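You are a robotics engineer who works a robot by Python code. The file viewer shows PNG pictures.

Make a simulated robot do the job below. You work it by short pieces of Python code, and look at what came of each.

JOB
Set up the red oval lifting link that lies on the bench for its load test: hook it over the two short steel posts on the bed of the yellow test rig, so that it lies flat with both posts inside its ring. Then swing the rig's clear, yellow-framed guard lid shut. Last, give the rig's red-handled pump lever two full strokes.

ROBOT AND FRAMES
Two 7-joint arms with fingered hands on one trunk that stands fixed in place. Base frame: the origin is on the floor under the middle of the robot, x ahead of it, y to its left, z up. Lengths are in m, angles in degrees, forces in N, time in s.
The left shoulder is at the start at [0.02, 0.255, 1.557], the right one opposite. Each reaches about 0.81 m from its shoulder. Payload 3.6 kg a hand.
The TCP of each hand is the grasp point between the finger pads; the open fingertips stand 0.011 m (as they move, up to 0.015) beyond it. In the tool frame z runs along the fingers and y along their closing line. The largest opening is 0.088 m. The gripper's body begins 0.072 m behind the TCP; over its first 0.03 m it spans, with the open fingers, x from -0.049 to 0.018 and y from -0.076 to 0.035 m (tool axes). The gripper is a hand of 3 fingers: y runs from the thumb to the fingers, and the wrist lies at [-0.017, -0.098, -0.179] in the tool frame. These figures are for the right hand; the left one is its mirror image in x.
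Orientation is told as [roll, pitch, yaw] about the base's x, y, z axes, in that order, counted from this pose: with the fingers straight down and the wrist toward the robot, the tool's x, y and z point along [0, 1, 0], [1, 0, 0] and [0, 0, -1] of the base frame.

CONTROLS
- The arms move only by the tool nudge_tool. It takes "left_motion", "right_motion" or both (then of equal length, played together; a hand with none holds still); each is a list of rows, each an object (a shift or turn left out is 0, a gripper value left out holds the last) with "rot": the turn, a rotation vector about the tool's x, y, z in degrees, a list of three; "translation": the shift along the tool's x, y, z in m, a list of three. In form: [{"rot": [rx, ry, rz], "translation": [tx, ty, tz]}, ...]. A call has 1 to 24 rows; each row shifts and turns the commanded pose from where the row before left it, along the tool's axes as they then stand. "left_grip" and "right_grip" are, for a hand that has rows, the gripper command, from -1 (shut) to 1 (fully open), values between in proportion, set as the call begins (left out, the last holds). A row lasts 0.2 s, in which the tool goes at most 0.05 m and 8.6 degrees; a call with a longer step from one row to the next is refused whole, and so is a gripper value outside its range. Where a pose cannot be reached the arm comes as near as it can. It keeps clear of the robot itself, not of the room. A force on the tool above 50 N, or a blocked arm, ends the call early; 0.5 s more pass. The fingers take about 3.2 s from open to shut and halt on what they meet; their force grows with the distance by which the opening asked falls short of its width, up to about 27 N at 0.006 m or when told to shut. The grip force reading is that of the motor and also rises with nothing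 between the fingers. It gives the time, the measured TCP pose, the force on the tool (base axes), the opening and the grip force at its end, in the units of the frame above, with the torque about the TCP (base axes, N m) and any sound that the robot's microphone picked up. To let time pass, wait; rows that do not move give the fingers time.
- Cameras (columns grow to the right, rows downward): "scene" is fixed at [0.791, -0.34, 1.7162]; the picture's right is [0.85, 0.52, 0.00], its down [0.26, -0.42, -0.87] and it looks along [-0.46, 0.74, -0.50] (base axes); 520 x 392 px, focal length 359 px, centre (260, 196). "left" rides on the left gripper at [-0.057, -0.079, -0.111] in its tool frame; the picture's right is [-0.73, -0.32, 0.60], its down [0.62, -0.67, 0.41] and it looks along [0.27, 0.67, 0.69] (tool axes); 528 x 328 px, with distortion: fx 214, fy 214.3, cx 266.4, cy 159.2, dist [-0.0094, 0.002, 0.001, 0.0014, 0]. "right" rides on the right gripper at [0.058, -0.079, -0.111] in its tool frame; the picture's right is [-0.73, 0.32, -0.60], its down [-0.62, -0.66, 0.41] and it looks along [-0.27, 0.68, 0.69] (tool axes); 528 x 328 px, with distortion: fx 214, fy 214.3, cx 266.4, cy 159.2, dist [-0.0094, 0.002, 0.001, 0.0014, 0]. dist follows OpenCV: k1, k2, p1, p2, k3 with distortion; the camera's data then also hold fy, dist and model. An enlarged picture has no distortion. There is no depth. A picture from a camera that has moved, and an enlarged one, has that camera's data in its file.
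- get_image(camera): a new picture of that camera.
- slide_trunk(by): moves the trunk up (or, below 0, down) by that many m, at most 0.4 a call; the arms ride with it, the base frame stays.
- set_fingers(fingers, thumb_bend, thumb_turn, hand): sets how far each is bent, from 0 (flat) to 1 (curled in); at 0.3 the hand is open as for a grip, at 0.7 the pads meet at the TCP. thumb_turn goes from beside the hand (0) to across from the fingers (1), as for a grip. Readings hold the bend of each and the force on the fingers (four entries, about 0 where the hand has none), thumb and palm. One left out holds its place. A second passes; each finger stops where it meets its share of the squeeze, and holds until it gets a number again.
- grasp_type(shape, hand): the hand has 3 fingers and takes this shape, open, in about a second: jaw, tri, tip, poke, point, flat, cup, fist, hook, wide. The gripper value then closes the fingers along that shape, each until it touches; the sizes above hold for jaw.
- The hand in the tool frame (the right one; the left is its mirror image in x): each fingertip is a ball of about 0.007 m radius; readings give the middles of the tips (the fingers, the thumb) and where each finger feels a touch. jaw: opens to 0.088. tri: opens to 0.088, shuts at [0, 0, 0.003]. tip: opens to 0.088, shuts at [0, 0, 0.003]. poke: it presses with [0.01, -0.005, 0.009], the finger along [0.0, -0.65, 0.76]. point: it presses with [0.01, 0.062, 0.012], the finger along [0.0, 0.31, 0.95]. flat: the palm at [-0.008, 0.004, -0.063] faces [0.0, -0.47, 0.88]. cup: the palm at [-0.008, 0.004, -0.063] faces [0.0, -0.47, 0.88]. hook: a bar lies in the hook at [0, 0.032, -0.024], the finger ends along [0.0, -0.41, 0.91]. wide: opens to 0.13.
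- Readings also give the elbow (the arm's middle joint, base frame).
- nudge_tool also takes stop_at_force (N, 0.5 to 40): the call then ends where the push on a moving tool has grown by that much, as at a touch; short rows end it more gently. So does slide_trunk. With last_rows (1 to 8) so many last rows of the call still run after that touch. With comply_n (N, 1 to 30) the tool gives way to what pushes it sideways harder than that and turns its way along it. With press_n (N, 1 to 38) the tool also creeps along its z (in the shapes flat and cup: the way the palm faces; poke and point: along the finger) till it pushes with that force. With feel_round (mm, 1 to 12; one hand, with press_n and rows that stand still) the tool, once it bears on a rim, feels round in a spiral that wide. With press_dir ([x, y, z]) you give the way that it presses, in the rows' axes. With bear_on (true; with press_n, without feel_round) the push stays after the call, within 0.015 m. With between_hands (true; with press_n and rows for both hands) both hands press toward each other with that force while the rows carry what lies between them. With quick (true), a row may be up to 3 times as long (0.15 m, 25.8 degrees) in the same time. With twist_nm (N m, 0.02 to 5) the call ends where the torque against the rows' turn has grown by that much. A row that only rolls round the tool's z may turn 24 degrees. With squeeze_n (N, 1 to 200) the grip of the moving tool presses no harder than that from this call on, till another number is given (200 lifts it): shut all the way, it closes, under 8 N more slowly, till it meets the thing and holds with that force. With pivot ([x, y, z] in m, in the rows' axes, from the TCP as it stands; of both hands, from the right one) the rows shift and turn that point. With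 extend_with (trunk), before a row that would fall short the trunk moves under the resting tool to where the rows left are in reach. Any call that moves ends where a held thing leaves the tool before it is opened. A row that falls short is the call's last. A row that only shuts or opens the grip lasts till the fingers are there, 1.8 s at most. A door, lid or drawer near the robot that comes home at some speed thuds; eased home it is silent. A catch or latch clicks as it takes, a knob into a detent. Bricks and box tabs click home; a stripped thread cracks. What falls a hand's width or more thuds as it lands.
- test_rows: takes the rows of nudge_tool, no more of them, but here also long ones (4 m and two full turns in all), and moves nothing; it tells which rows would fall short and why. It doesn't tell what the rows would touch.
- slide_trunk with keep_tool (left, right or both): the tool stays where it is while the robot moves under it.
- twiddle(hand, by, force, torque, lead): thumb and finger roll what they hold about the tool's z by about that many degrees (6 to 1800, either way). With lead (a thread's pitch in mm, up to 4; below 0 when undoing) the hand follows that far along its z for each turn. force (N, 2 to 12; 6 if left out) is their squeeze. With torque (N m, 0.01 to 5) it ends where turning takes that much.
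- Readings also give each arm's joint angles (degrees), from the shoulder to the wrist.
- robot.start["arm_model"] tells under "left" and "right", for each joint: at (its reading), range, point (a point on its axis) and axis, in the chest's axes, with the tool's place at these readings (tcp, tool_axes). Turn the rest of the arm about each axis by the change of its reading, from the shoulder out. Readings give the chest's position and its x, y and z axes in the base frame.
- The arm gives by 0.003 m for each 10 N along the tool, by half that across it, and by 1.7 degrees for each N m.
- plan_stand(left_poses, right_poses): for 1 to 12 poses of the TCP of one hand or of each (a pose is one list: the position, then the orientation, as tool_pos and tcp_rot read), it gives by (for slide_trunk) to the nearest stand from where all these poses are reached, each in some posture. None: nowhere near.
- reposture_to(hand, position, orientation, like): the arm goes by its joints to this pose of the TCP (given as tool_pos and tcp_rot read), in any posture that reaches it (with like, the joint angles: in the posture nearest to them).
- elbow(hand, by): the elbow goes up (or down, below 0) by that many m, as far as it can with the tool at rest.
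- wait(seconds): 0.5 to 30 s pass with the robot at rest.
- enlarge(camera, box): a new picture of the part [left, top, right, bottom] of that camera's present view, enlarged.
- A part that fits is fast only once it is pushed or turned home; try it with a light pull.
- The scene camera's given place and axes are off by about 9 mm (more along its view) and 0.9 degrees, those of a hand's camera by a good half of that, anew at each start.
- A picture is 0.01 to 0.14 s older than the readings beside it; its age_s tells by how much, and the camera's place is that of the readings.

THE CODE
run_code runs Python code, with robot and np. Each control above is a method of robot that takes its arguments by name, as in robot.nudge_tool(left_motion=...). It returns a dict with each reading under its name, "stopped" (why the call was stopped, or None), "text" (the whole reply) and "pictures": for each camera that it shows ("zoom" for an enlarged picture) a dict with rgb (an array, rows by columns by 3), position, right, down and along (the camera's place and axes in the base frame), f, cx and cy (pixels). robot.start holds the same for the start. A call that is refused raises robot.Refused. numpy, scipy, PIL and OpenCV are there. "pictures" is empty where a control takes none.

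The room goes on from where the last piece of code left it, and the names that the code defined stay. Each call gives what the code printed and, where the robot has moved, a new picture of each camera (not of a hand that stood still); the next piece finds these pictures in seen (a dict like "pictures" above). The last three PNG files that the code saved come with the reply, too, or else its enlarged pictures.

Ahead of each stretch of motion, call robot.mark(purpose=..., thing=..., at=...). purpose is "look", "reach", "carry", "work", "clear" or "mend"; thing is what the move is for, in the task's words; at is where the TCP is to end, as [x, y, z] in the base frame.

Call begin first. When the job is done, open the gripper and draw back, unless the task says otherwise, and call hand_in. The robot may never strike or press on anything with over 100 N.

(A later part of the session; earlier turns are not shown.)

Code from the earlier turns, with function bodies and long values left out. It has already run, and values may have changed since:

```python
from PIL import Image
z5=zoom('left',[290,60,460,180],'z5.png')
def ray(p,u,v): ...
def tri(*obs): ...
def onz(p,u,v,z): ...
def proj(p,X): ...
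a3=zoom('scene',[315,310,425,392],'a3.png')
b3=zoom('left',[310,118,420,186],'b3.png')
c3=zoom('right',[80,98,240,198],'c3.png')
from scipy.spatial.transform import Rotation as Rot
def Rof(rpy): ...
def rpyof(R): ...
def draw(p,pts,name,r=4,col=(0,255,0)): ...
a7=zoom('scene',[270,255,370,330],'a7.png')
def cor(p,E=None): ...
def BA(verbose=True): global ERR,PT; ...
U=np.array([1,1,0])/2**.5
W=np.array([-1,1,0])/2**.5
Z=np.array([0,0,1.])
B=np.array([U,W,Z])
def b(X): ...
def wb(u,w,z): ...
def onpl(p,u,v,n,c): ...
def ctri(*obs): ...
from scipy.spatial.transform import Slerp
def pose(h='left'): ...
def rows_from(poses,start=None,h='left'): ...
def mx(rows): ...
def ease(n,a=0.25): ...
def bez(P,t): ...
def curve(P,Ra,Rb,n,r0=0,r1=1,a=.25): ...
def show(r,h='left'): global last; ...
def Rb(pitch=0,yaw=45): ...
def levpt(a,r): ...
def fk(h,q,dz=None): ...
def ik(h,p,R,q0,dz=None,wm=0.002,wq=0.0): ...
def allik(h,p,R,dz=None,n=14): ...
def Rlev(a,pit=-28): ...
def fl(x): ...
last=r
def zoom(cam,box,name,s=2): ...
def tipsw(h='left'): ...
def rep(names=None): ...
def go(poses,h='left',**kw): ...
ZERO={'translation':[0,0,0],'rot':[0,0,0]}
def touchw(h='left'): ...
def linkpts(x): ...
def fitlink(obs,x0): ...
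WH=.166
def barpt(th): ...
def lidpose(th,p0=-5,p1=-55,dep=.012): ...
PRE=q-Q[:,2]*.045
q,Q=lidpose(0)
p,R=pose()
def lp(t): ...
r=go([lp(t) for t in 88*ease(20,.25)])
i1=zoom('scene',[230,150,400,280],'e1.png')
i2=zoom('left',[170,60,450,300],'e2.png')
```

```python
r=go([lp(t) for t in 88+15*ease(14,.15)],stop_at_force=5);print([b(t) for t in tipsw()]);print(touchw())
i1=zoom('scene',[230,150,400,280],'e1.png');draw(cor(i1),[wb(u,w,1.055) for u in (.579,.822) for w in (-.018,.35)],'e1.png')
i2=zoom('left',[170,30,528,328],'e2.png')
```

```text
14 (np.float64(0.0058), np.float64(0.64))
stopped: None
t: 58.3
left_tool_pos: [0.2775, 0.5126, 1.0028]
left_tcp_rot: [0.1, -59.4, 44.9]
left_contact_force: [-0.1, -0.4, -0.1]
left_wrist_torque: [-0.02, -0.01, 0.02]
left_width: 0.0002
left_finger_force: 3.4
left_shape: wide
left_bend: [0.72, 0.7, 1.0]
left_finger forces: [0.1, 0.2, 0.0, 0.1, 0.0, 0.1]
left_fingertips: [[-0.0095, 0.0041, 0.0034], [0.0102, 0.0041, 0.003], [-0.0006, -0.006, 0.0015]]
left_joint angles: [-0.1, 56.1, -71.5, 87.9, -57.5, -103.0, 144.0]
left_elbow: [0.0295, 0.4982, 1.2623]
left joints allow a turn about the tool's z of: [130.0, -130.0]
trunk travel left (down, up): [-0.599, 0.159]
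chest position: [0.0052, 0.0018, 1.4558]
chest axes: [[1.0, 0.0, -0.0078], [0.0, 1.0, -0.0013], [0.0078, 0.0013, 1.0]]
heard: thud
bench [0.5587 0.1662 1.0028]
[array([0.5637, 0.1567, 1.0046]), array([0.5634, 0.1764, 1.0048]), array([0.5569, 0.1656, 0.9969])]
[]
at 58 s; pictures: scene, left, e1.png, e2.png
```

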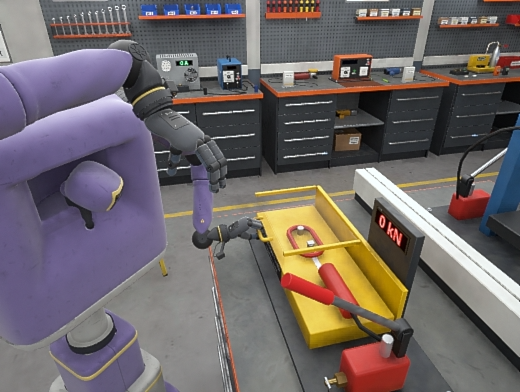

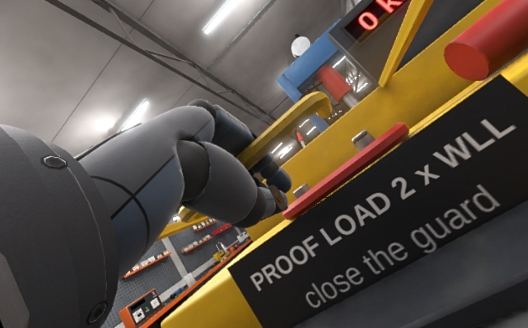

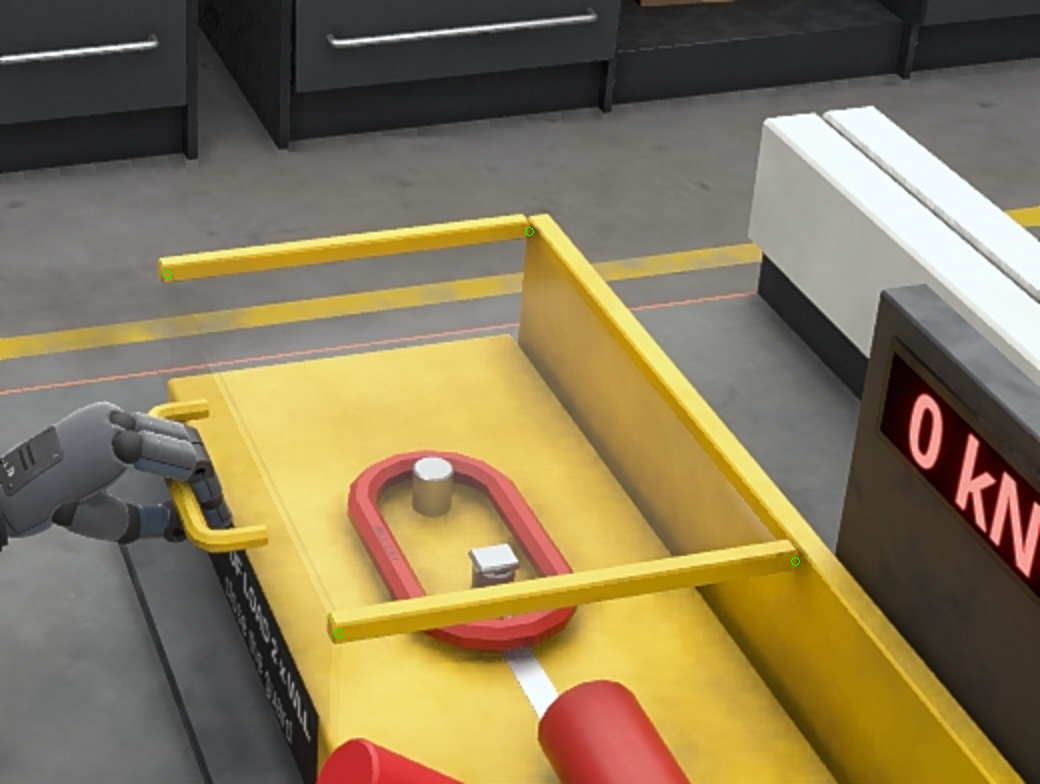

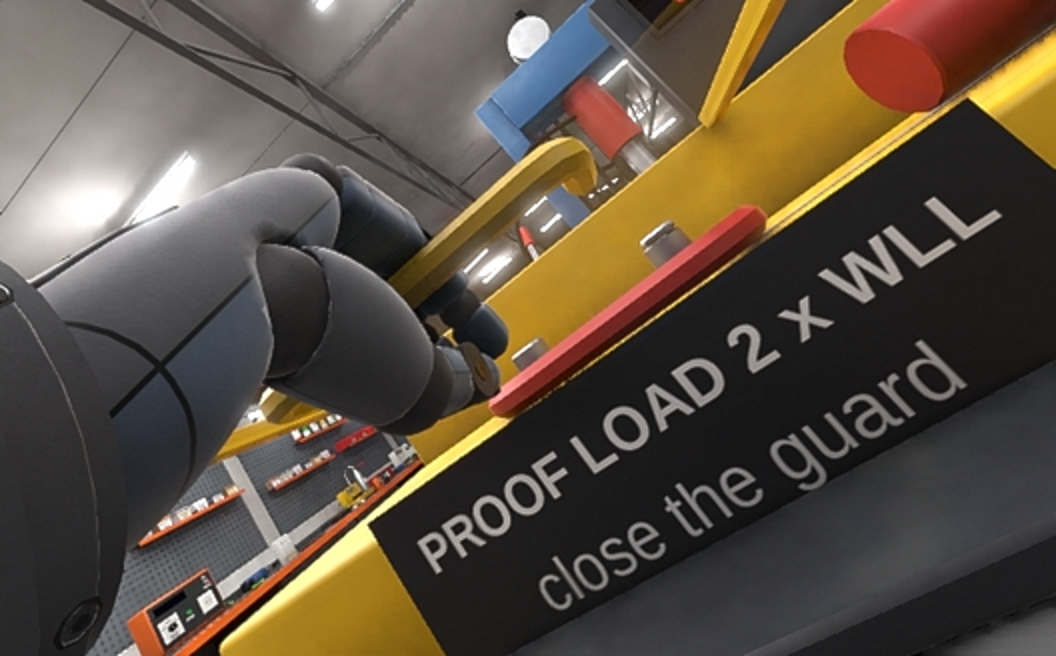

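```python
LE=b(PT['levend']);print(LE)
hub=ctri((a3,778,172),(b3,185,122),(c3,588,103));gl=ctri((a7,620,450),(z5,246,122),(c3,755,295));print(hub,gl)
print('hub face',b(onpl(a3,858,243,W,LE[1]-.021)),b(onpl(b3,153,178,W,LE[1]+.021)))
print('angle',np.degrees(np.arctan2(LE[2]-hub[0][2],hub[0][0]-LE[0])))
j1=zoom('scene',[270,255,430,375],'e1.png')
PIV=wb(.7355,-.3582,1.0905)
A0=np.degrees(np.arctan2(LE[2]-b(PIV)[2],b(PIV)[0]-LE[0]));print(A0,np.linalg.norm(PT['levend']-PIV))
draw(cor(j1),[levpt(A0,k) for k in (0,.1,.22,.275,.329)]+[PIV-W*.021+.022*(np.cos(t)*U+np.sin(t)*Z) for t in np.linspace(0,6.28,13)],'e1.png')
HC=np.array([.004,-.002,-.044]);RL=.272
def levpose(a,back=0,pit=-25):
    R=Rlev(a,pit);return levpt(a,RL)-R@HC-R[:,2]*back,R
p,R=pose();bar=wb(.542,WH,1.027)
rel=[(p+(bar+R[:,2]*.013-p)*k,R) for k in (.3,.75,1)]+[(bar+R[:,2]*k,R) for k in (.009,.001,-.012,-.03)]
q,Q=levpose(A0,.085)
def curve2(P,Ra,Rb_,es,r0=0,r1=1):
    ts=np.linspace(0,1,200);X=np.array([bez(P,t) for t in ts]);L=np.r_[0,np.cumsum(np.linalg.norm(np.diff(X,axis=0),axis=1))];L/=L[-1]
    sl=Slerp([0,1],Rot.from_matrix([Ra,Rb_]))
    return [(bez(P,np.interp(e,L,ts)),sl(np.clip((e-r0)/(r1-r0),0,1)).as_matrix()) for e in es]
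v=np.r_[.65,.85,np.ones(12),.85,.55,.2];es=np.cumsum(v)/v.sum()
p1=rel[-1][0]
pathB=rel+curve2([p1,p1-R[:,2]*.07+[0,0,.03],q-Q[:,2]*.12+W*.1,q],R,Q,es)
print([b(x) for x,_ in pathB]);print(mx(rows_from(pathB)))
print(robot.test_rows(left_motion=rows_from(pathB))['text'])
angs=[A0,25,15,5,-5,-10,-15,-20,-25]
tp=pathB[6::2]+[pathB[-1]]+[levpose(a) for a in angs]
print(len(tp));print(robot.test_rows(left_motion=rows_from(tp))['text'])
qq=np.array(last['left_joint angles'])
for P_,R_ in tp:
    qq,e=ik('left',P_,R_,qq,wq=.004);pts=fk('left',qq)[2];print(b(P_),qq.round(0),round(e,4),b(pts[3]),b(pts[5]),'cam',b(P_+R_@[-.057,-.079,-.111]))
```

```text
[ 0.4702 -0.3584  1.2853]
(array([ 0.727 , -0.3587,  1.0937]), [0.0007, 0.0007, 0.0012]) (array([ 0.5585, -0.3583,  1.2205]), [0.0002, 0.001, 0.0011])
hub face [ 0.7351 -0.3794  1.0923] [ 0.7372 -0.3374  1.0898]
angle 36.726837320138245
36.288464325228645 0.32909959258616056
[array([0.557 , 0.1662, 1.0081]), array([0.5546, 0.1661, 1.016 ]), array([0.5532, 0.166 , 1.0204]), array([0.5497, 0.166 , 1.0224]), array([0.5429, 0.166 , 1.0265]), array([0.5317, 0.166 , 1.0331]), array([0.5162, 0.166 , 1.0423]), array([0.5047, 0.158 , 1.0639]), array([0.5011, 0.1372, 1.0908]), array([0.5027, 0.1086, 1.1193]), array([0.507 , 0.0781, 1.1454]), array([0.5125, 0.0463, 1.1697]), array([0.5187, 0.0136, 1.1925]), array([ 0.5252, -0.0201,  1.2139]), array([ 0.5316, -0.0547,  1.2338]), array([ 0.5378, -0.0901,  1.252 ]), array([ 0.5434, -0.1266,  1.2684]), array([ 0.5481, -0.1642,  1.2825]), array([ 0.5514, -0.2029,  1.2936]), array([ 0.5525, -0.2426,  1.3006]), array([ 0.5501, -0.2828,  1.3016]), array([ 0.5443, -0.3161,  1.2958]), array([ 0.5382, -0.336 ,  1.2881]), array([ 0.5355, -0.3427,  1.2845])]
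(np.float64(0.0404), np.float64(7.25))
every row is in reach
left fingertips at the last pose, as now bent (base frame): [[0.618, 0.126, 1.289], [0.629, 0.137, 1.278], [0.616, 0.137, 1.281]]
19
left hand would fall short: row 19 (row 19: the arm is stretched; short by 0.019 m and 4.0 degrees; the last pose is in reach with the trunk moved by -0.1 m; with extend_with the robot looks for a place from which the rows are in reach)
left fingertips at the last pose, as now bent (base frame): [[0.622, 0.08, 0.933], [0.634, 0.092, 0.942], [0.622, 0.094, 0.934]]
[0.5162 0.166  1.0423] [ -11.   59.  -62.  102.  -64. -107.  135.] 0.0 [0.3584 0.3597 1.2735] [0.3123 0.1828 1.0492] cam [0.3804 0.109  1.0307]
[0.5011 0.1372 1.0908] [ -17.   68.  -58.  119.  -66. -101.  130.] 0.0 [0.3757 0.381  1.3194] [0.3043 0.1871 1.1167] cam [0.3574 0.1033 1.0927]
[0.507  0.0781 1.1454] [-14.  80. -54. 133. -58. -88. 127.] 0.0 [0.4085 0.3801 1.3772] [0.3305 0.1692 1.1948] cam [0.3607 0.0762 1.1659]
[0.5187 0.0136 1.1925] [ -5.  89. -48. 139. -44. -69. 125.] 0.0 [0.4276 0.3726 1.4261] [0.3738 0.1403 1.2621] cam [0.3793 0.0432 1.2312]
[ 0.5316 -0.0547  1.2338] [  6.  88. -38. 136. -21. -45. 113.] 0.0 [0.4337 0.3663 1.4313] [0.4275 0.0998 1.3187] cam [0.4079 0.0041 1.289 ]
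[ 0.5434 -0.1266  1.2684] [ 33.  78. -47. 125.  20. -29.  77.] 0.0001 [0.4532 0.3316 1.3947] [0.4867 0.0459 1.3629] cam [ 0.4434 -0.043   1.3377]
[ 0.5514 -0.2029  1.2936] [ 51.  63. -52. 107.  68. -30.  33.] 0.0002 [0.4813 0.258  1.3681] [ 0.5456 -0.0232  1.3915] cam [ 0.4813 -0.1002  1.3734]
[ 0.5501 -0.2828  1.3016] [ 56.  43. -46.  83.  93. -44.   1.] 0.0001 [0.4852 0.1536 1.3371] [ 0.5959 -0.1073  1.3964] cam [ 0.5146 -0.1683  1.3878]
[ 0.5382 -0.336   1.2881] [ 60.  28. -43.  62. 102. -54. -16.] 0.0001 [0.4694 0.0745 1.3332] [ 0.6184 -0.1698  1.3768] cam [ 0.5283 -0.2177  1.3759]
[ 0.5355 -0.3427  1.2845] [ 61.  26. -41.  58. 102. -56. -18.] 0.0 [0.465  0.0626 1.3326] [ 0.6205 -0.1784  1.372 ] cam [ 0.5294 -0.2242  1.3724]
[ 0.4899 -0.3786  1.2224] [ 55.  19. -43.  57.  98. -49. -21.] 0.0 [0.4387 0.041  1.3017] [ 0.5749 -0.2143  1.3099] cam [ 0.4838 -0.2601  1.3103]
[ 0.4689 -0.3786  1.1718] [ 50.  20. -47.  64.  89. -41. -22.] 0.0 [0.4289 0.0549 1.2779] [ 0.5351 -0.2143  1.2743] cam [ 0.4456 -0.2601  1.2568]
[ 0.4588 -0.3786  1.1242] [ 47.  20. -50.  65.  81. -33. -25.] 0.0 [0.4176 0.0602 1.2612] [ 0.5062 -0.2143  1.2367] cam [ 0.4211 -0.2601  1.2039]
[ 0.4571 -0.3786  1.0757] [ 44.  18. -53.  63.  75. -26. -31.] 0.0 [0.4041 0.0587 1.2475] [ 0.4843 -0.2143  1.1946] cam [ 0.4062 -0.2601  1.1476]
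[ 0.464  -0.3786  1.0276] [ 42.  14. -56.  55.  75. -17. -42.] 0.0 [0.3883 0.049  1.2377] [ 0.47   -0.2143  1.1495] cam [ 0.4013 -0.2601  1.0896]
[ 0.4705 -0.3786  1.0041] [ 41.  12. -55.  49.  81. -14. -55.] 0.0001 [0.3766 0.0395 1.233 ] [ 0.4658 -0.2143  1.1262] cam [ 0.4027 -0.2601  1.0604]
[ 0.479  -0.3786  0.9814] [ 39.   6. -46.  40.  92. -14. -81.] 0.0002 [0.3545 0.0239 1.2256] [ 0.4637 -0.2143  1.1026] cam [ 0.4066 -0.2601  1.0315]
[ 0.4895 -0.3786  0.9594] [  40.   -2.  -27.   26.  103.  -18. -117.] 0.0004 [ 0.3324 -0.0064  1.2319] [ 0.4637 -0.2142  1.0791] cam [ 0.4129 -0.2601  1.0031]
[ 0.5019 -0.3786  0.9385] [  44.   -7.   -8.   12.  111.  -21. -150.] 0.0109 [ 0.3319 -0.0292  1.2509] [ 0.4587 -0.2094  1.0631] cam [ 0.4218 -0.2601  0.9753]
at 58 s; pictures: scene, e1.png
```

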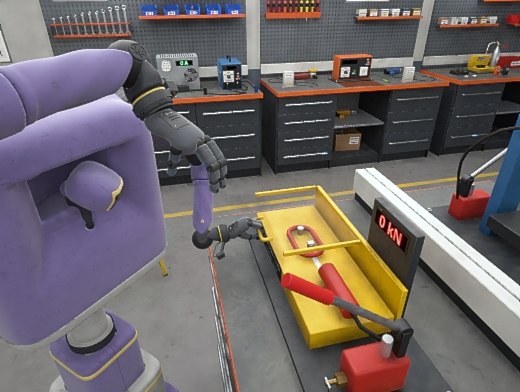

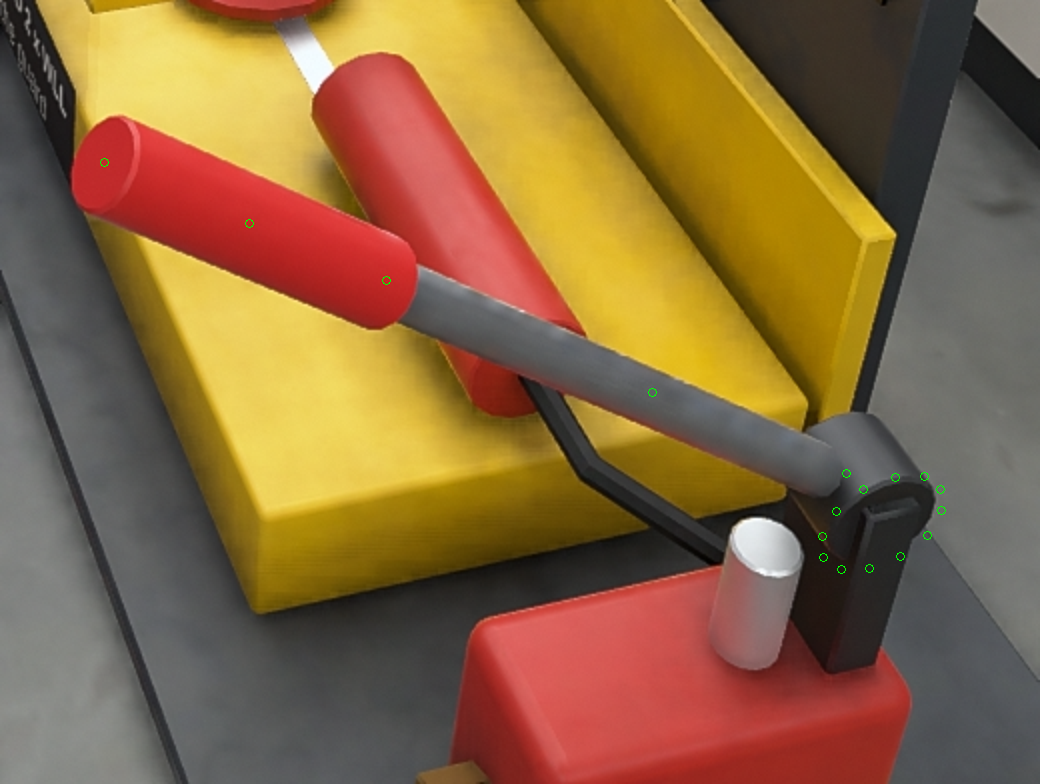

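```python
robot.mark(purpose='reach',thing='red-handled pump lever',at=fl(levpose(A0)[0]))
r=go(pathB,left_grip=0.0);print([b(t) for t in tipsw()])
k1=zoom('scene',[230,170,430,350],'e1.png');draw(cor(k1),tipsw(),'e1.png')
k2=zoom('left',[100,30,528,328],'e2.png');draw(cor(k2),tipsw()+[levpt(A0,k) for k in (0,.1,.22,.272,.329)],'e2.png')
```

```text
24 (np.float64(0.0404), np.float64(7.25))
stopped: None
t: 63.7
left_tool_pos: [0.6203, 0.1361, 1.2841]
left_tcp_rot: [-38.7, -20.2, -29.7]
left_contact_force: [-0.1, 0.3, 0.5]
left_wrist_torque: [-0.01, 0.01, 0.01]
left_width: 0.0654
left_finger_force: 0.1
left_shape: wide
left_bend: [0.4, 0.41, 0.98]
left_finger forces: [0.0, 0.0, 0.1, 0.1, 0.1, 0.1]
left_fingertips: [[-0.0098, 0.0398, 0.0041], [0.0101, 0.0398, 0.0046], [0.0004, -0.0405, 0.002]]
left_joint angles: [63.3, 29.6, -50.3, 61.2, 109.1, -51.3, -18.1]
left_elbow: [0.2818, 0.3875, 1.3458]
left joints allow a turn about the tool's z of: [30.0, -120.0]
trunk travel left (down, up): [-0.599, 0.159]
chest position: [0.0063, 0.0005, 1.4568]
chest axes: [[1.0, -0.0001, -0.0089], [0.0001, 1.0, -0.0009], [0.0089, 0.0009, 1.0]]
bench [ 0.5349 -0.3424  1.2841]
[array([ 0.5346, -0.3801,  1.3006]), array([ 0.5504, -0.3804,  1.2885]), array([ 0.5241, -0.3066,  1.2684])]
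at 64 s; pictures: scene, left, e1.png, e2.png
```

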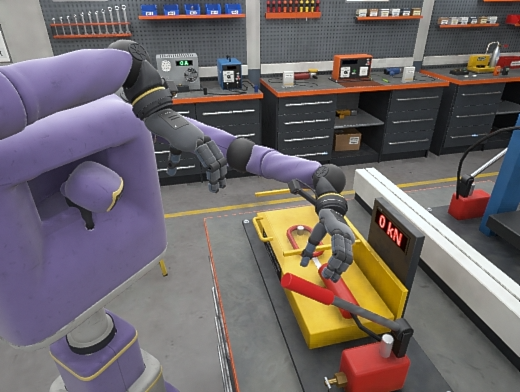

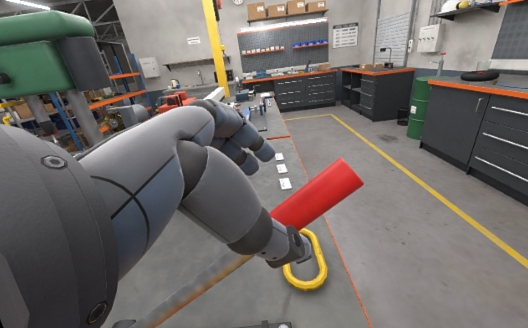

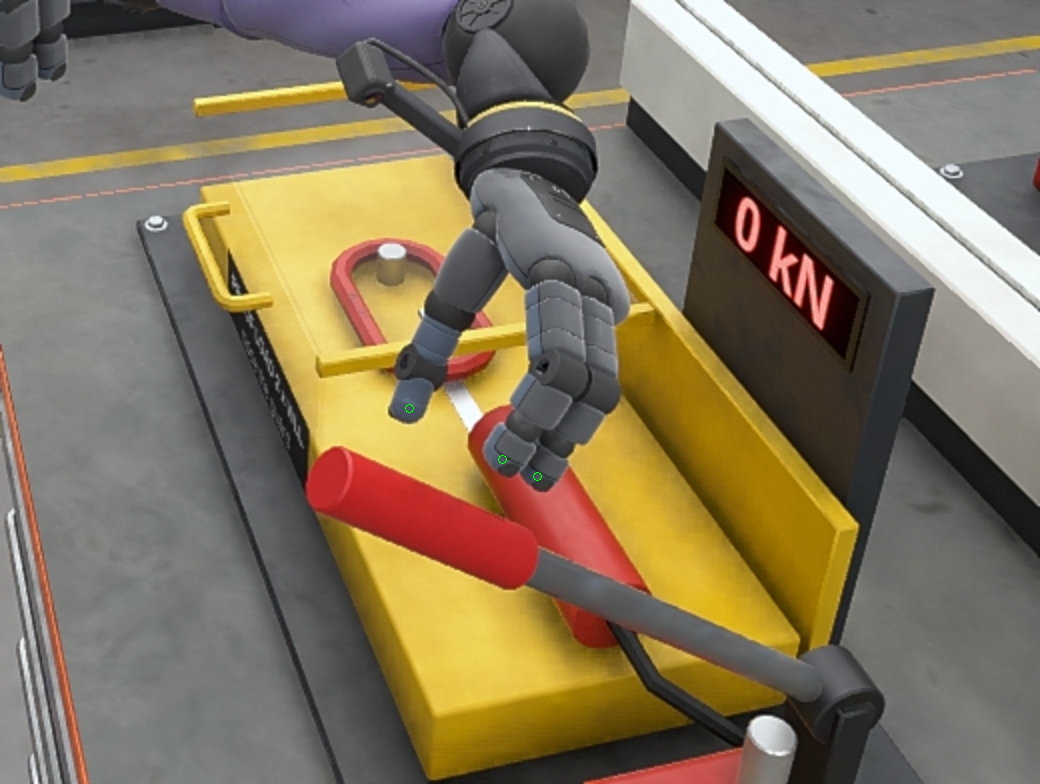

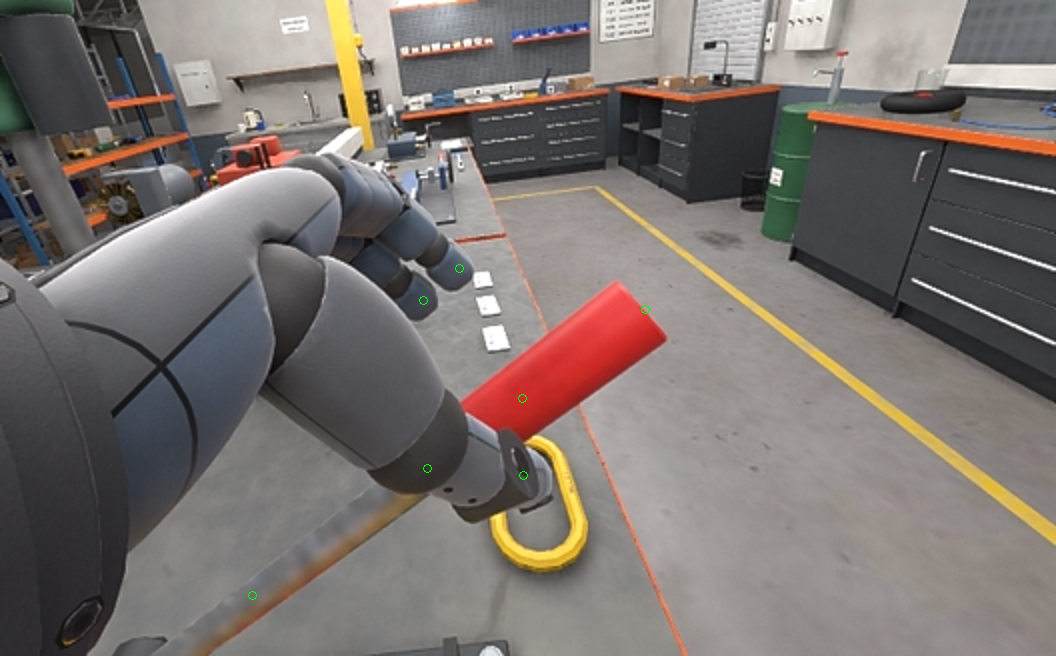

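```python
HC=np.array([.004,.002,-.043])
p,R=pose();q,Q=levpose(A0)
r=go(curve([p,q],R,Q,6,a=.4),left_grip=-0.2)
r=robot.nudge_tool(left_motion=[ZERO],left_grip=-1,squeeze_n=200);show(r);print([b(t) for t in tipsw()]);print(touchw())
k1=zoom('scene',[250,210,430,370],'e1.png');draw(cor(k1),tipsw()+[levpt(A0,k) for k in (0,.1,.22,.272,.329)],'e1.png')
k2=zoom('left',[100,0,528,298],'e2.png');draw(cor(k2),tipsw()+[levpt(A0,k) for k in (0,.1,.22,.272,.329)],'e2.png')
```

```text
6 (np.float64(0.0194), np.float64(0.1))
stopped: None
t: 65.3
left_tool_pos: [0.6117, 0.0805, 1.2234]
left_tcp_rot: [-38.5, -19.7, -29.6]
left_contact_force: [-0.4, 0.4, -0.6]
left_wrist_torque: [0.0, -0.01, 0.02]
left_width: 0.0514
left_finger_force: 0.1
left_shape: wide
left_bend: [0.46, 0.47, 0.99]
left_finger forces: [0.0, 0.0, 0.0, 0.1, 0.1, 0.0]
left_fingertips: [[-0.0098, 0.0328, 0.0035], [0.0092, 0.0333, 0.0035], [-0.0002, -0.033, 0.0031]]
left_joint angles: [58.6, 23.9, -53.7, 60.1, 106.8, -43.7, -19.9]
left_elbow: [0.2839, 0.3575, 1.317]
left joints allow a turn about the tool's z of: [30.0, -120.0]
trunk travel left (down, up): [-0.599, 0.159]
chest position: [0.006, 0.0006, 1.4568]
chest axes: [[1.0, 0.0, -0.0089], [0.0, 1.0, -0.0007], [0.0089, 0.0007, 1.0]]
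bench [ 0.4895 -0.3756  1.2234]
stopped: None
t: 67.8
left_tool_pos: [0.6116, 0.0804, 1.2237]
left_tcp_rot: [-38.5, -19.7, -29.6]
left_contact_force: [-1.5, 0.9, -0.6]
left_mean force: [-0.05, 0.12, 0.0]
left_wrist_torque: [-0.03, -0.02, 0.0]
left_width: 0.0
left_finger_force: 24.6
left_shape: wide
left_bend: [0.72, 0.7, 1.0]
left_finger forces: [0.1, 0.0, 0.0, 0.0, 0.5, 0.1]
left_fingertips: [[-0.0095, 0.0029, 0.0029], [0.0101, 0.0029, 0.0028], [-0.0001, -0.0071, 0.0031]]
left_touch: [-, -, [-0.002, -0.0116, -0.043]]
left_joint angles: [58.6, 23.9, -53.7, 60.1, 106.8, -43.7, -19.9]
left_elbow: [0.2839, 0.3575, 1.317]
left joints allow a turn about the tool's z of: [30.0, -120.0]
trunk travel left (down, up): [-0.599, 0.159]
chest position: [0.0059, 0.0007, 1.4568]
chest axes: [[1.0, 0.0, -0.0089], [0.0, 1.0, -0.0007], [0.0089, 0.0007, 1.0]]
[array([ 0.4808, -0.3795,  1.2281]), array([ 0.4967, -0.3794,  1.2167]), array([ 0.4858, -0.3705,  1.2191])]
[None, None, array([ 0.5076, -0.3471,  1.2526])]
at 68 s; pictures: scene, left, e1.png, e2.png
```

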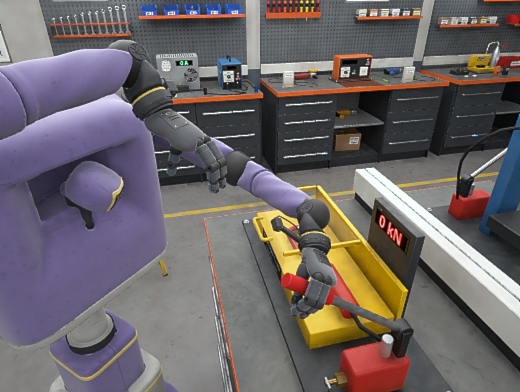

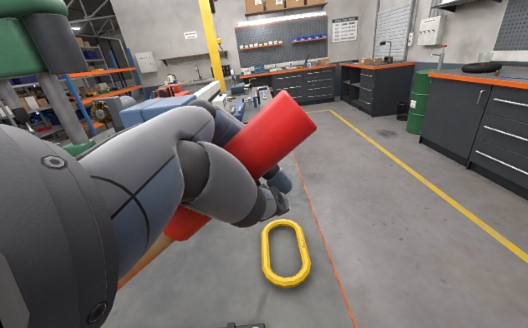

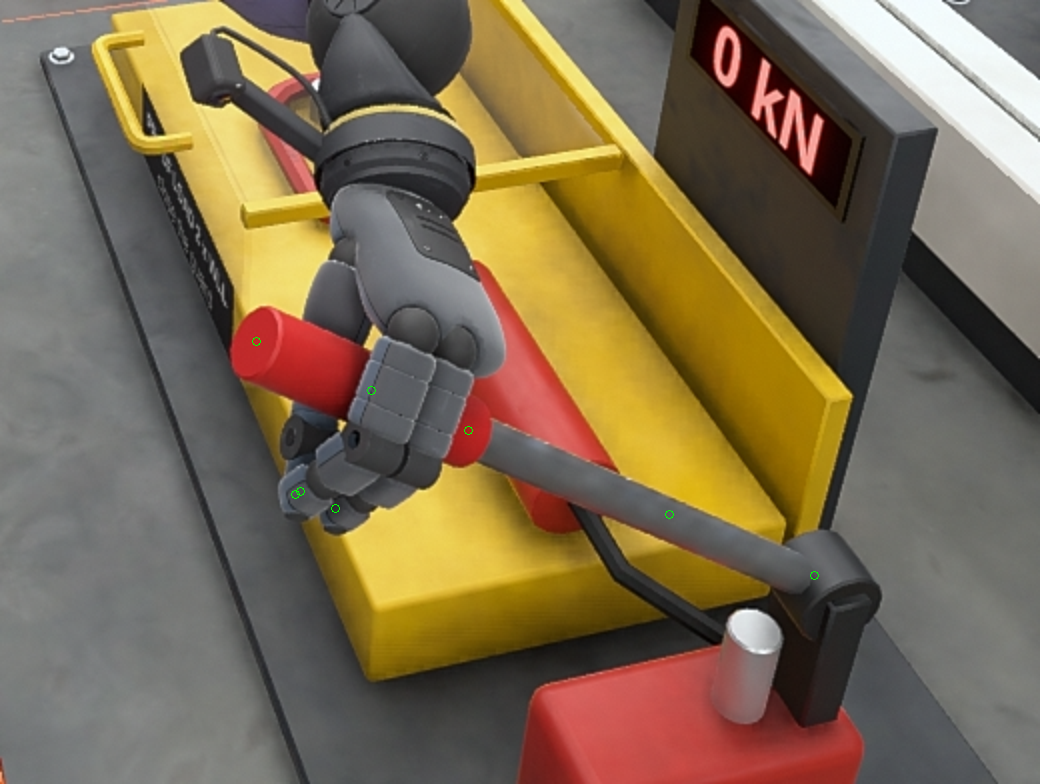

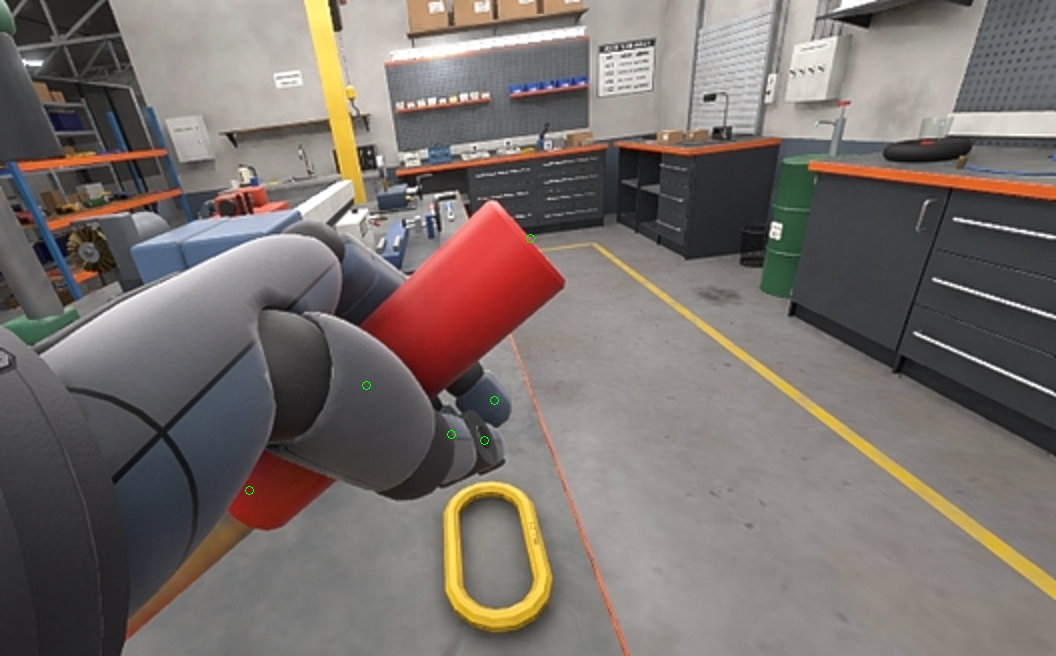

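```python
HC=np.array([.004,.0035,-.043])
robot.mark(purpose='work',thing='red-handled pump lever',at=fl(levpose(0)[0]))
def handang():
    p,R=pose();c=b(p+R@HC)-b(PIV);return np.degrees(np.arctan2(c[2],-c[0]))
def levinfo(nm='e1.png'):
    a=handang();F=B@np.array(last['left_contact_force']);ar=np.radians(a)
    print('hand angle',round(a,1),'F tang',round(F[0]*np.sin(ar)+F[2]*np.cos(ar),1),'rad',round(-F[0]*np.cos(ar)+F[2]*np.sin(ar),1),'side',round(F[1],1))
    k=zoom('scene',[200,190,468,392],nm);draw(cor(k),[levpt(a,x) for x in (0,.1,.15,.22,.329)],nm);return k
r=go([levpose(a) for a in A0+(12-A0)*ease(22,.08)],stop_at_force=30)
k=levinfo()
```

```text
22 (np.float64(0.0057), np.float64(1.17))
stopped: None
t: 73.3
left_tool_pos: [0.5868, 0.0573, 1.1083]
left_tcp_rot: [-13.7, -24.1, -39.4]
left_contact_force: [3.0, -3.6, 5.0]
left_wrist_torque: [0.2, 0.1, -0.02]
left_width: 0.0
left_finger_force: 2.6
left_shape: wide
left_bend: [0.72, 0.71, 1.0]
left_finger forces: [3.0, 2.1, 0.0, 0.0, 0.0, 0.0]
left_fingertips: [[-0.0107, 0.0024, 0.0036], [0.0102, 0.002, 0.0031], [0.0004, -0.0063, 0.0026]]
left_touch: [[-0.0099, 0.0188, -0.0457], [0.0093, 0.0196, -0.0452], -]
left_joint angles: [50.9, 23.9, -64.0, 67.3, 86.9, -24.4, -22.9]
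left_elbow: [0.2589, 0.3589, 1.2782]
left joints allow a turn about the tool's z of: [0.0, 0.0]
trunk travel left (down, up): [-0.599, 0.159]
chest position: [0.0064, 0.0002, 1.4557]
chest axes: [[1.0, 0.0, -0.0088], [0.0, 1.0, 0.0], [0.0088, 0.0, 1.0]]
bench [ 0.4554 -0.3744  1.1083]
hand angle 11.9 F tang 4.8 rad 1.4 side -4.7
at 73 s; pictures: scene, left, e1.png
```

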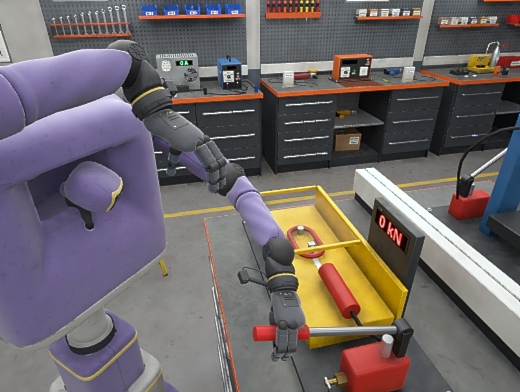

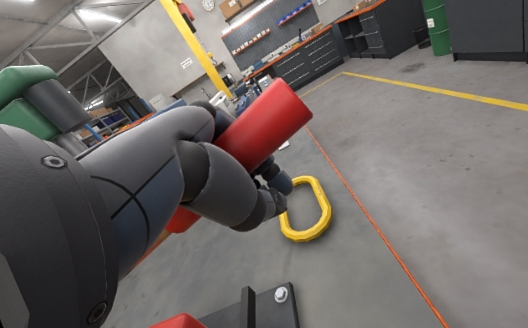

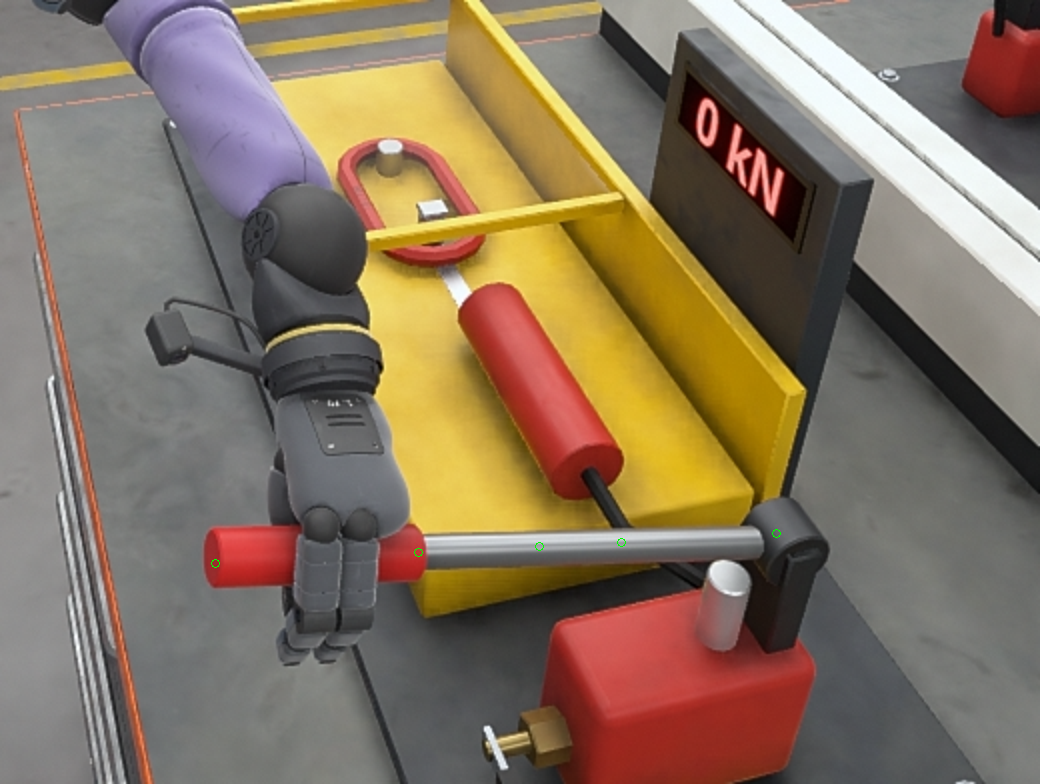

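```python
HC=np.array([.004,.0015,-.044])
a0=handang()
r=go([levpose(a) for a in a0+(-16-a0)*ease(24,.06)],stop_at_force=18)
k=levinfo()
```

```text
24 (np.float64(0.0059), np.float64(1.21))
stopped: stopped in row 19 (left hand): the force on the tool changed by as much as was asked; the commanded pose now lies on the row's line, as far along as the tool got
t: 78.2
left_tool_pos: [0.6021, 0.065, 1.0191]
left_tcp_rot: [8.9, -25.7, -48.9]
left_contact_force: [-0.7, -0.7, 5.5]
left_wrist_torque: [0.06, 0.08, 0.07]
left_width: 0.0
left_finger_force: 3.1
left_shape: wide
left_bend: [0.72, 0.69, 1.0]
left_finger forces: [0.0, 0.0, 0.0, 0.0, 0.0, 5.7]
left_fingertips: [[-0.0107, 0.0024, 0.0036], [0.0102, 0.002, 0.0031], [-0.0006, -0.0063, 0.0013]]
left_joint angles: [46.6, 16.5, -68.8, 53.6, 83.2, -8.8, -42.3]
left_elbow: [0.2537, 0.318, 1.254]
left joints allow a turn about the tool's z of: [0.0, 0.0]
trunk travel left (down, up): [-0.599, 0.159]
chest position: [0.0056, 0.0024, 1.4569]
chest axes: [[1.0, 0.0001, -0.008], [-0.0001, 1.0, -0.0006], [0.008, 0.0006, 1.0]]
heard: thud
stopped in row 19 (left hand): the force on the tool changed by as much as was asked; the commanded pose now lies on the row's line, as far along as the tool got
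bench [ 0.4717 -0.3798  1.0191]
hand angle -6.7 F tang 5.6 rad 0.3 side 0.0
at 78 s; pictures: scene, left, e1.png
```

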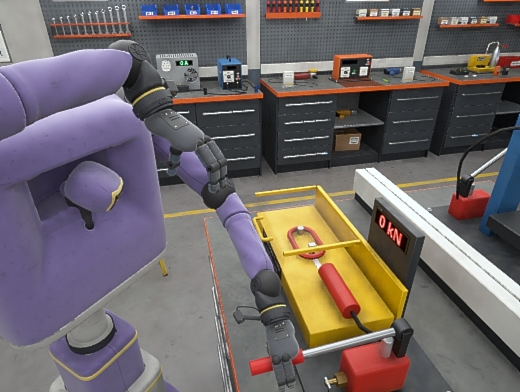

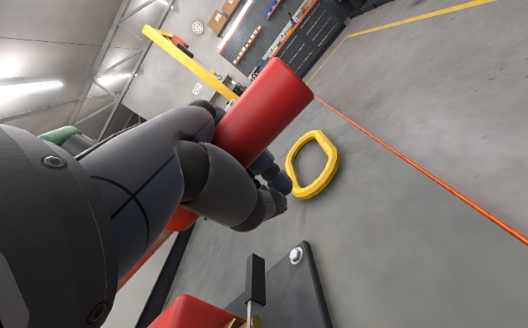

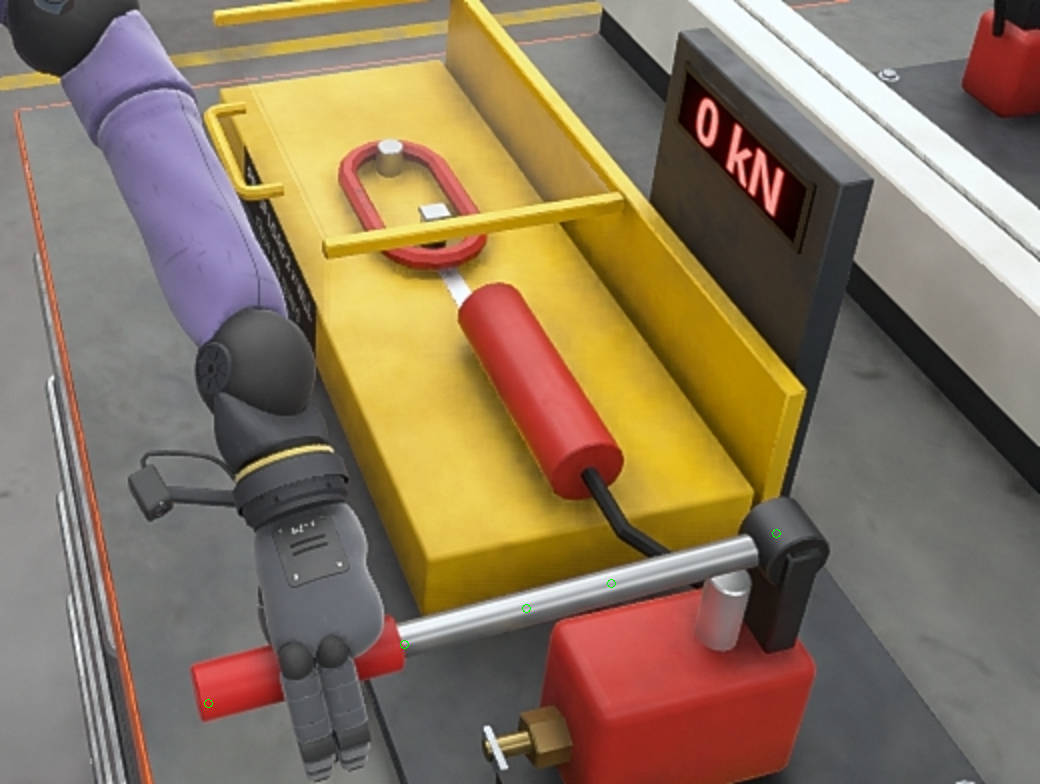

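```python
AB=handang();kb1=k
m1=zoom('scene',[265,207,352,272],'e3.png')
robot.mark(purpose='work',thing='red-handled pump lever',at=fl(levpose(A0+.5)[0]))
r=go([levpose(a) for a in AB+(A0+.5-AB)*ease(13,.4)])
k=levinfo()
draw(cor(k),[levpt(A0,x) for x in (0,.1,.15,.22,.329)],'e1.png')
```

```text
13 (np.float64(0.0229), np.float64(4.7))
stopped: None
t: 81.2
left_tool_pos: [0.6111, 0.0806, 1.2215]
left_tcp_rot: [-39.1, -19.5, -29.3]
left_contact_force: [-0.6, 0.5, 0.5]
left_wrist_torque: [-0.03, 0.02, 0.02]
left_width: 0.0
left_finger_force: 3.0
left_shape: wide
left_bend: [0.72, 0.69, 1.0]
left_finger forces: [0.1, 0.0, 0.1, 0.0, 0.0, 0.0]
left_fingertips: [[-0.0107, 0.0024, 0.0036], [0.0102, 0.002, 0.0031], [-0.0006, -0.0063, 0.0013]]
left_joint angles: [58.6, 24.3, -54.4, 60.3, 107.9, -43.0, -19.6]
left_elbow: [0.279, 0.3605, 1.3171]
left joints allow a turn about the tool's z of: [30.0, -120.0]
trunk travel left (down, up): [-0.599, 0.159]
chest position: [0.0074, 0.0009, 1.4568]
chest axes: [[1.0, 0.0001, -0.0089], [-0.0001, 1.0, -0.0008], [0.0089, 0.0008, 1.0]]
bench [ 0.4891 -0.3751  1.2215]
hand angle 36.3 F tang 0.4 rad 0.4 side 0.8
at 81 s; pictures: scene, left, e3.png, e1.png
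```

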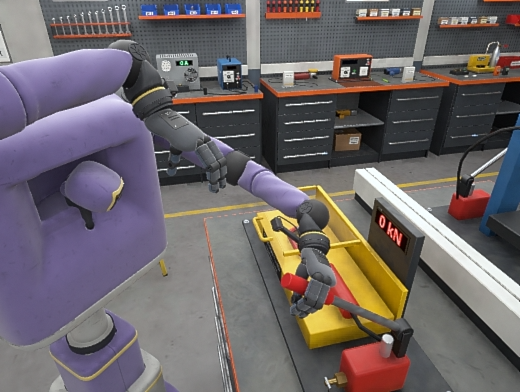

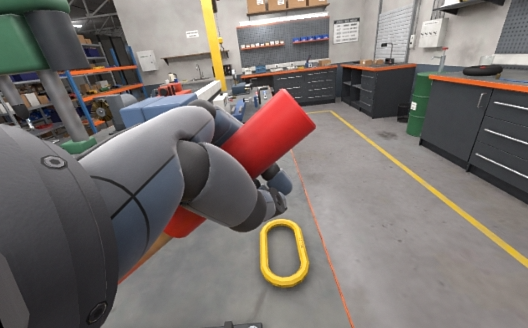

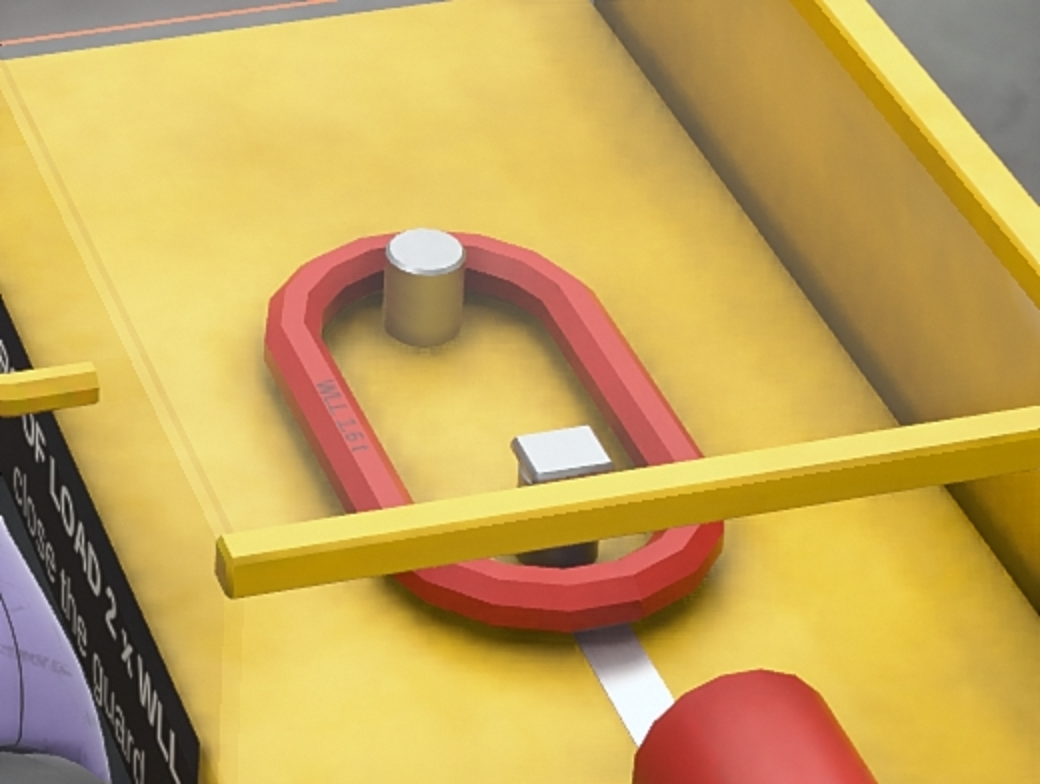

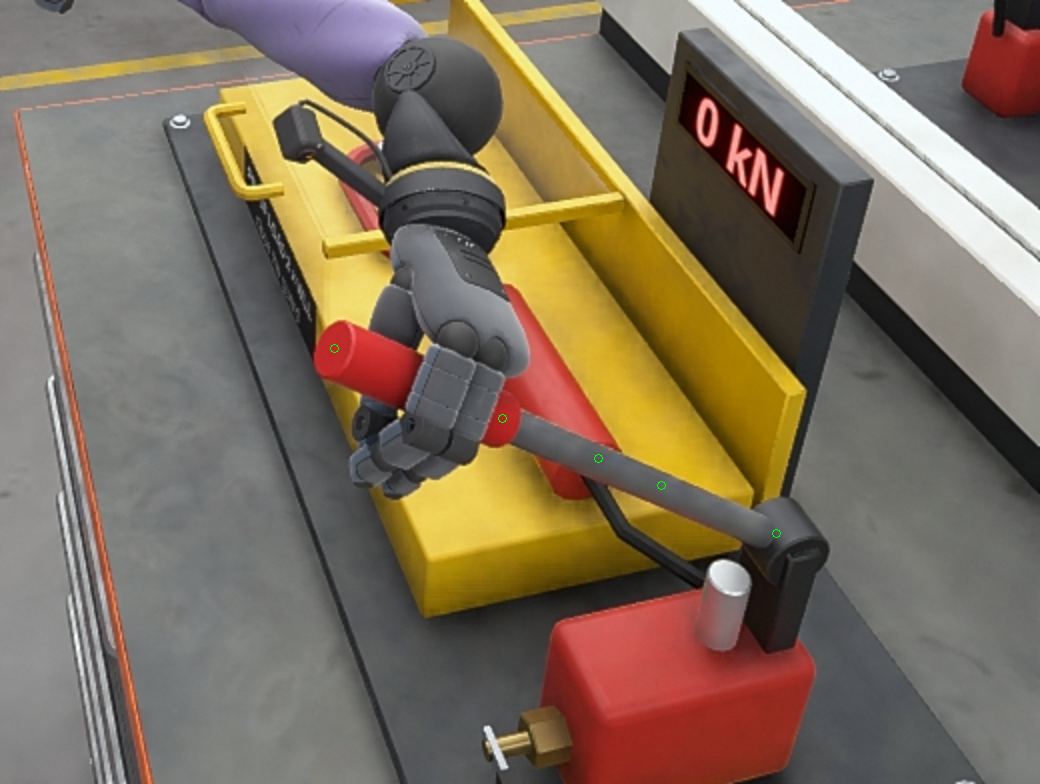

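```python
robot.mark(purpose='work',thing='red-handled pump lever',at=fl(levpose(AB-.7)[0]))
a0=handang()
v=np.r_[.2,.55,.85,np.ones(7),.85,.65,.45,.3,.2,.12];es=np.cumsum(v)/v.sum()
r=go([levpose(a) for a in a0+(AB-.7-a0)*es])
k=levinfo();kb2=k
Image.fromarray(np.vstack([kb1['rgb'][480:],kb2['rgb'][480:]])).save('e2.png')
m2=zoom('scene',[265,207,352,272],'e3.png')
```

```text
16 (np.float64(0.019), np.float64(3.91))
stopped: None
t: 84.9
left_tool_pos: [0.5946, 0.0607, 1.0177]
left_tcp_rot: [7.9, -25.0, -48.2]
left_contact_force: [-3.1, -1.6, 7.7]
left_wrist_torque: [0.04, 0.02, 0.05]
left_width: 0.0
left_finger_force: 3.0
left_shape: wide
left_bend: [0.72, 0.69, 1.0]
left_finger forces: [0.9, 0.2, 0.0, 0.0, 0.0, 7.4]
left_fingertips: [[-0.0107, 0.0024, 0.0036], [0.0102, 0.002, 0.0031], [-0.0004, -0.0074, 0.0017]]
left_touch: [[-0.0102, 0.0181, -0.0522], -, -]
left_joint angles: [46.6, 16.7, -69.4, 54.6, 77.7, -9.3, -35.4]
left_elbow: [0.2534, 0.3191, 1.2521]
left joints allow a turn about the tool's z of: [0.0, 0.0]
trunk travel left (down, up): [-0.599, 0.159]
chest position: [0.0042, 0.0008, 1.4574]
chest axes: [[1.0, 0.0, -0.0077], [0.0, 1.0, -0.0003], [0.0077, 0.0003, 1.0]]
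heard: thud
bench [ 0.4634 -0.3775  1.0177]
hand angle -6.7 F tang 8.0 rad 2.4 side 1.1
at 85 s; pictures: scene, left, e1.png, e2.png, e3.png
```

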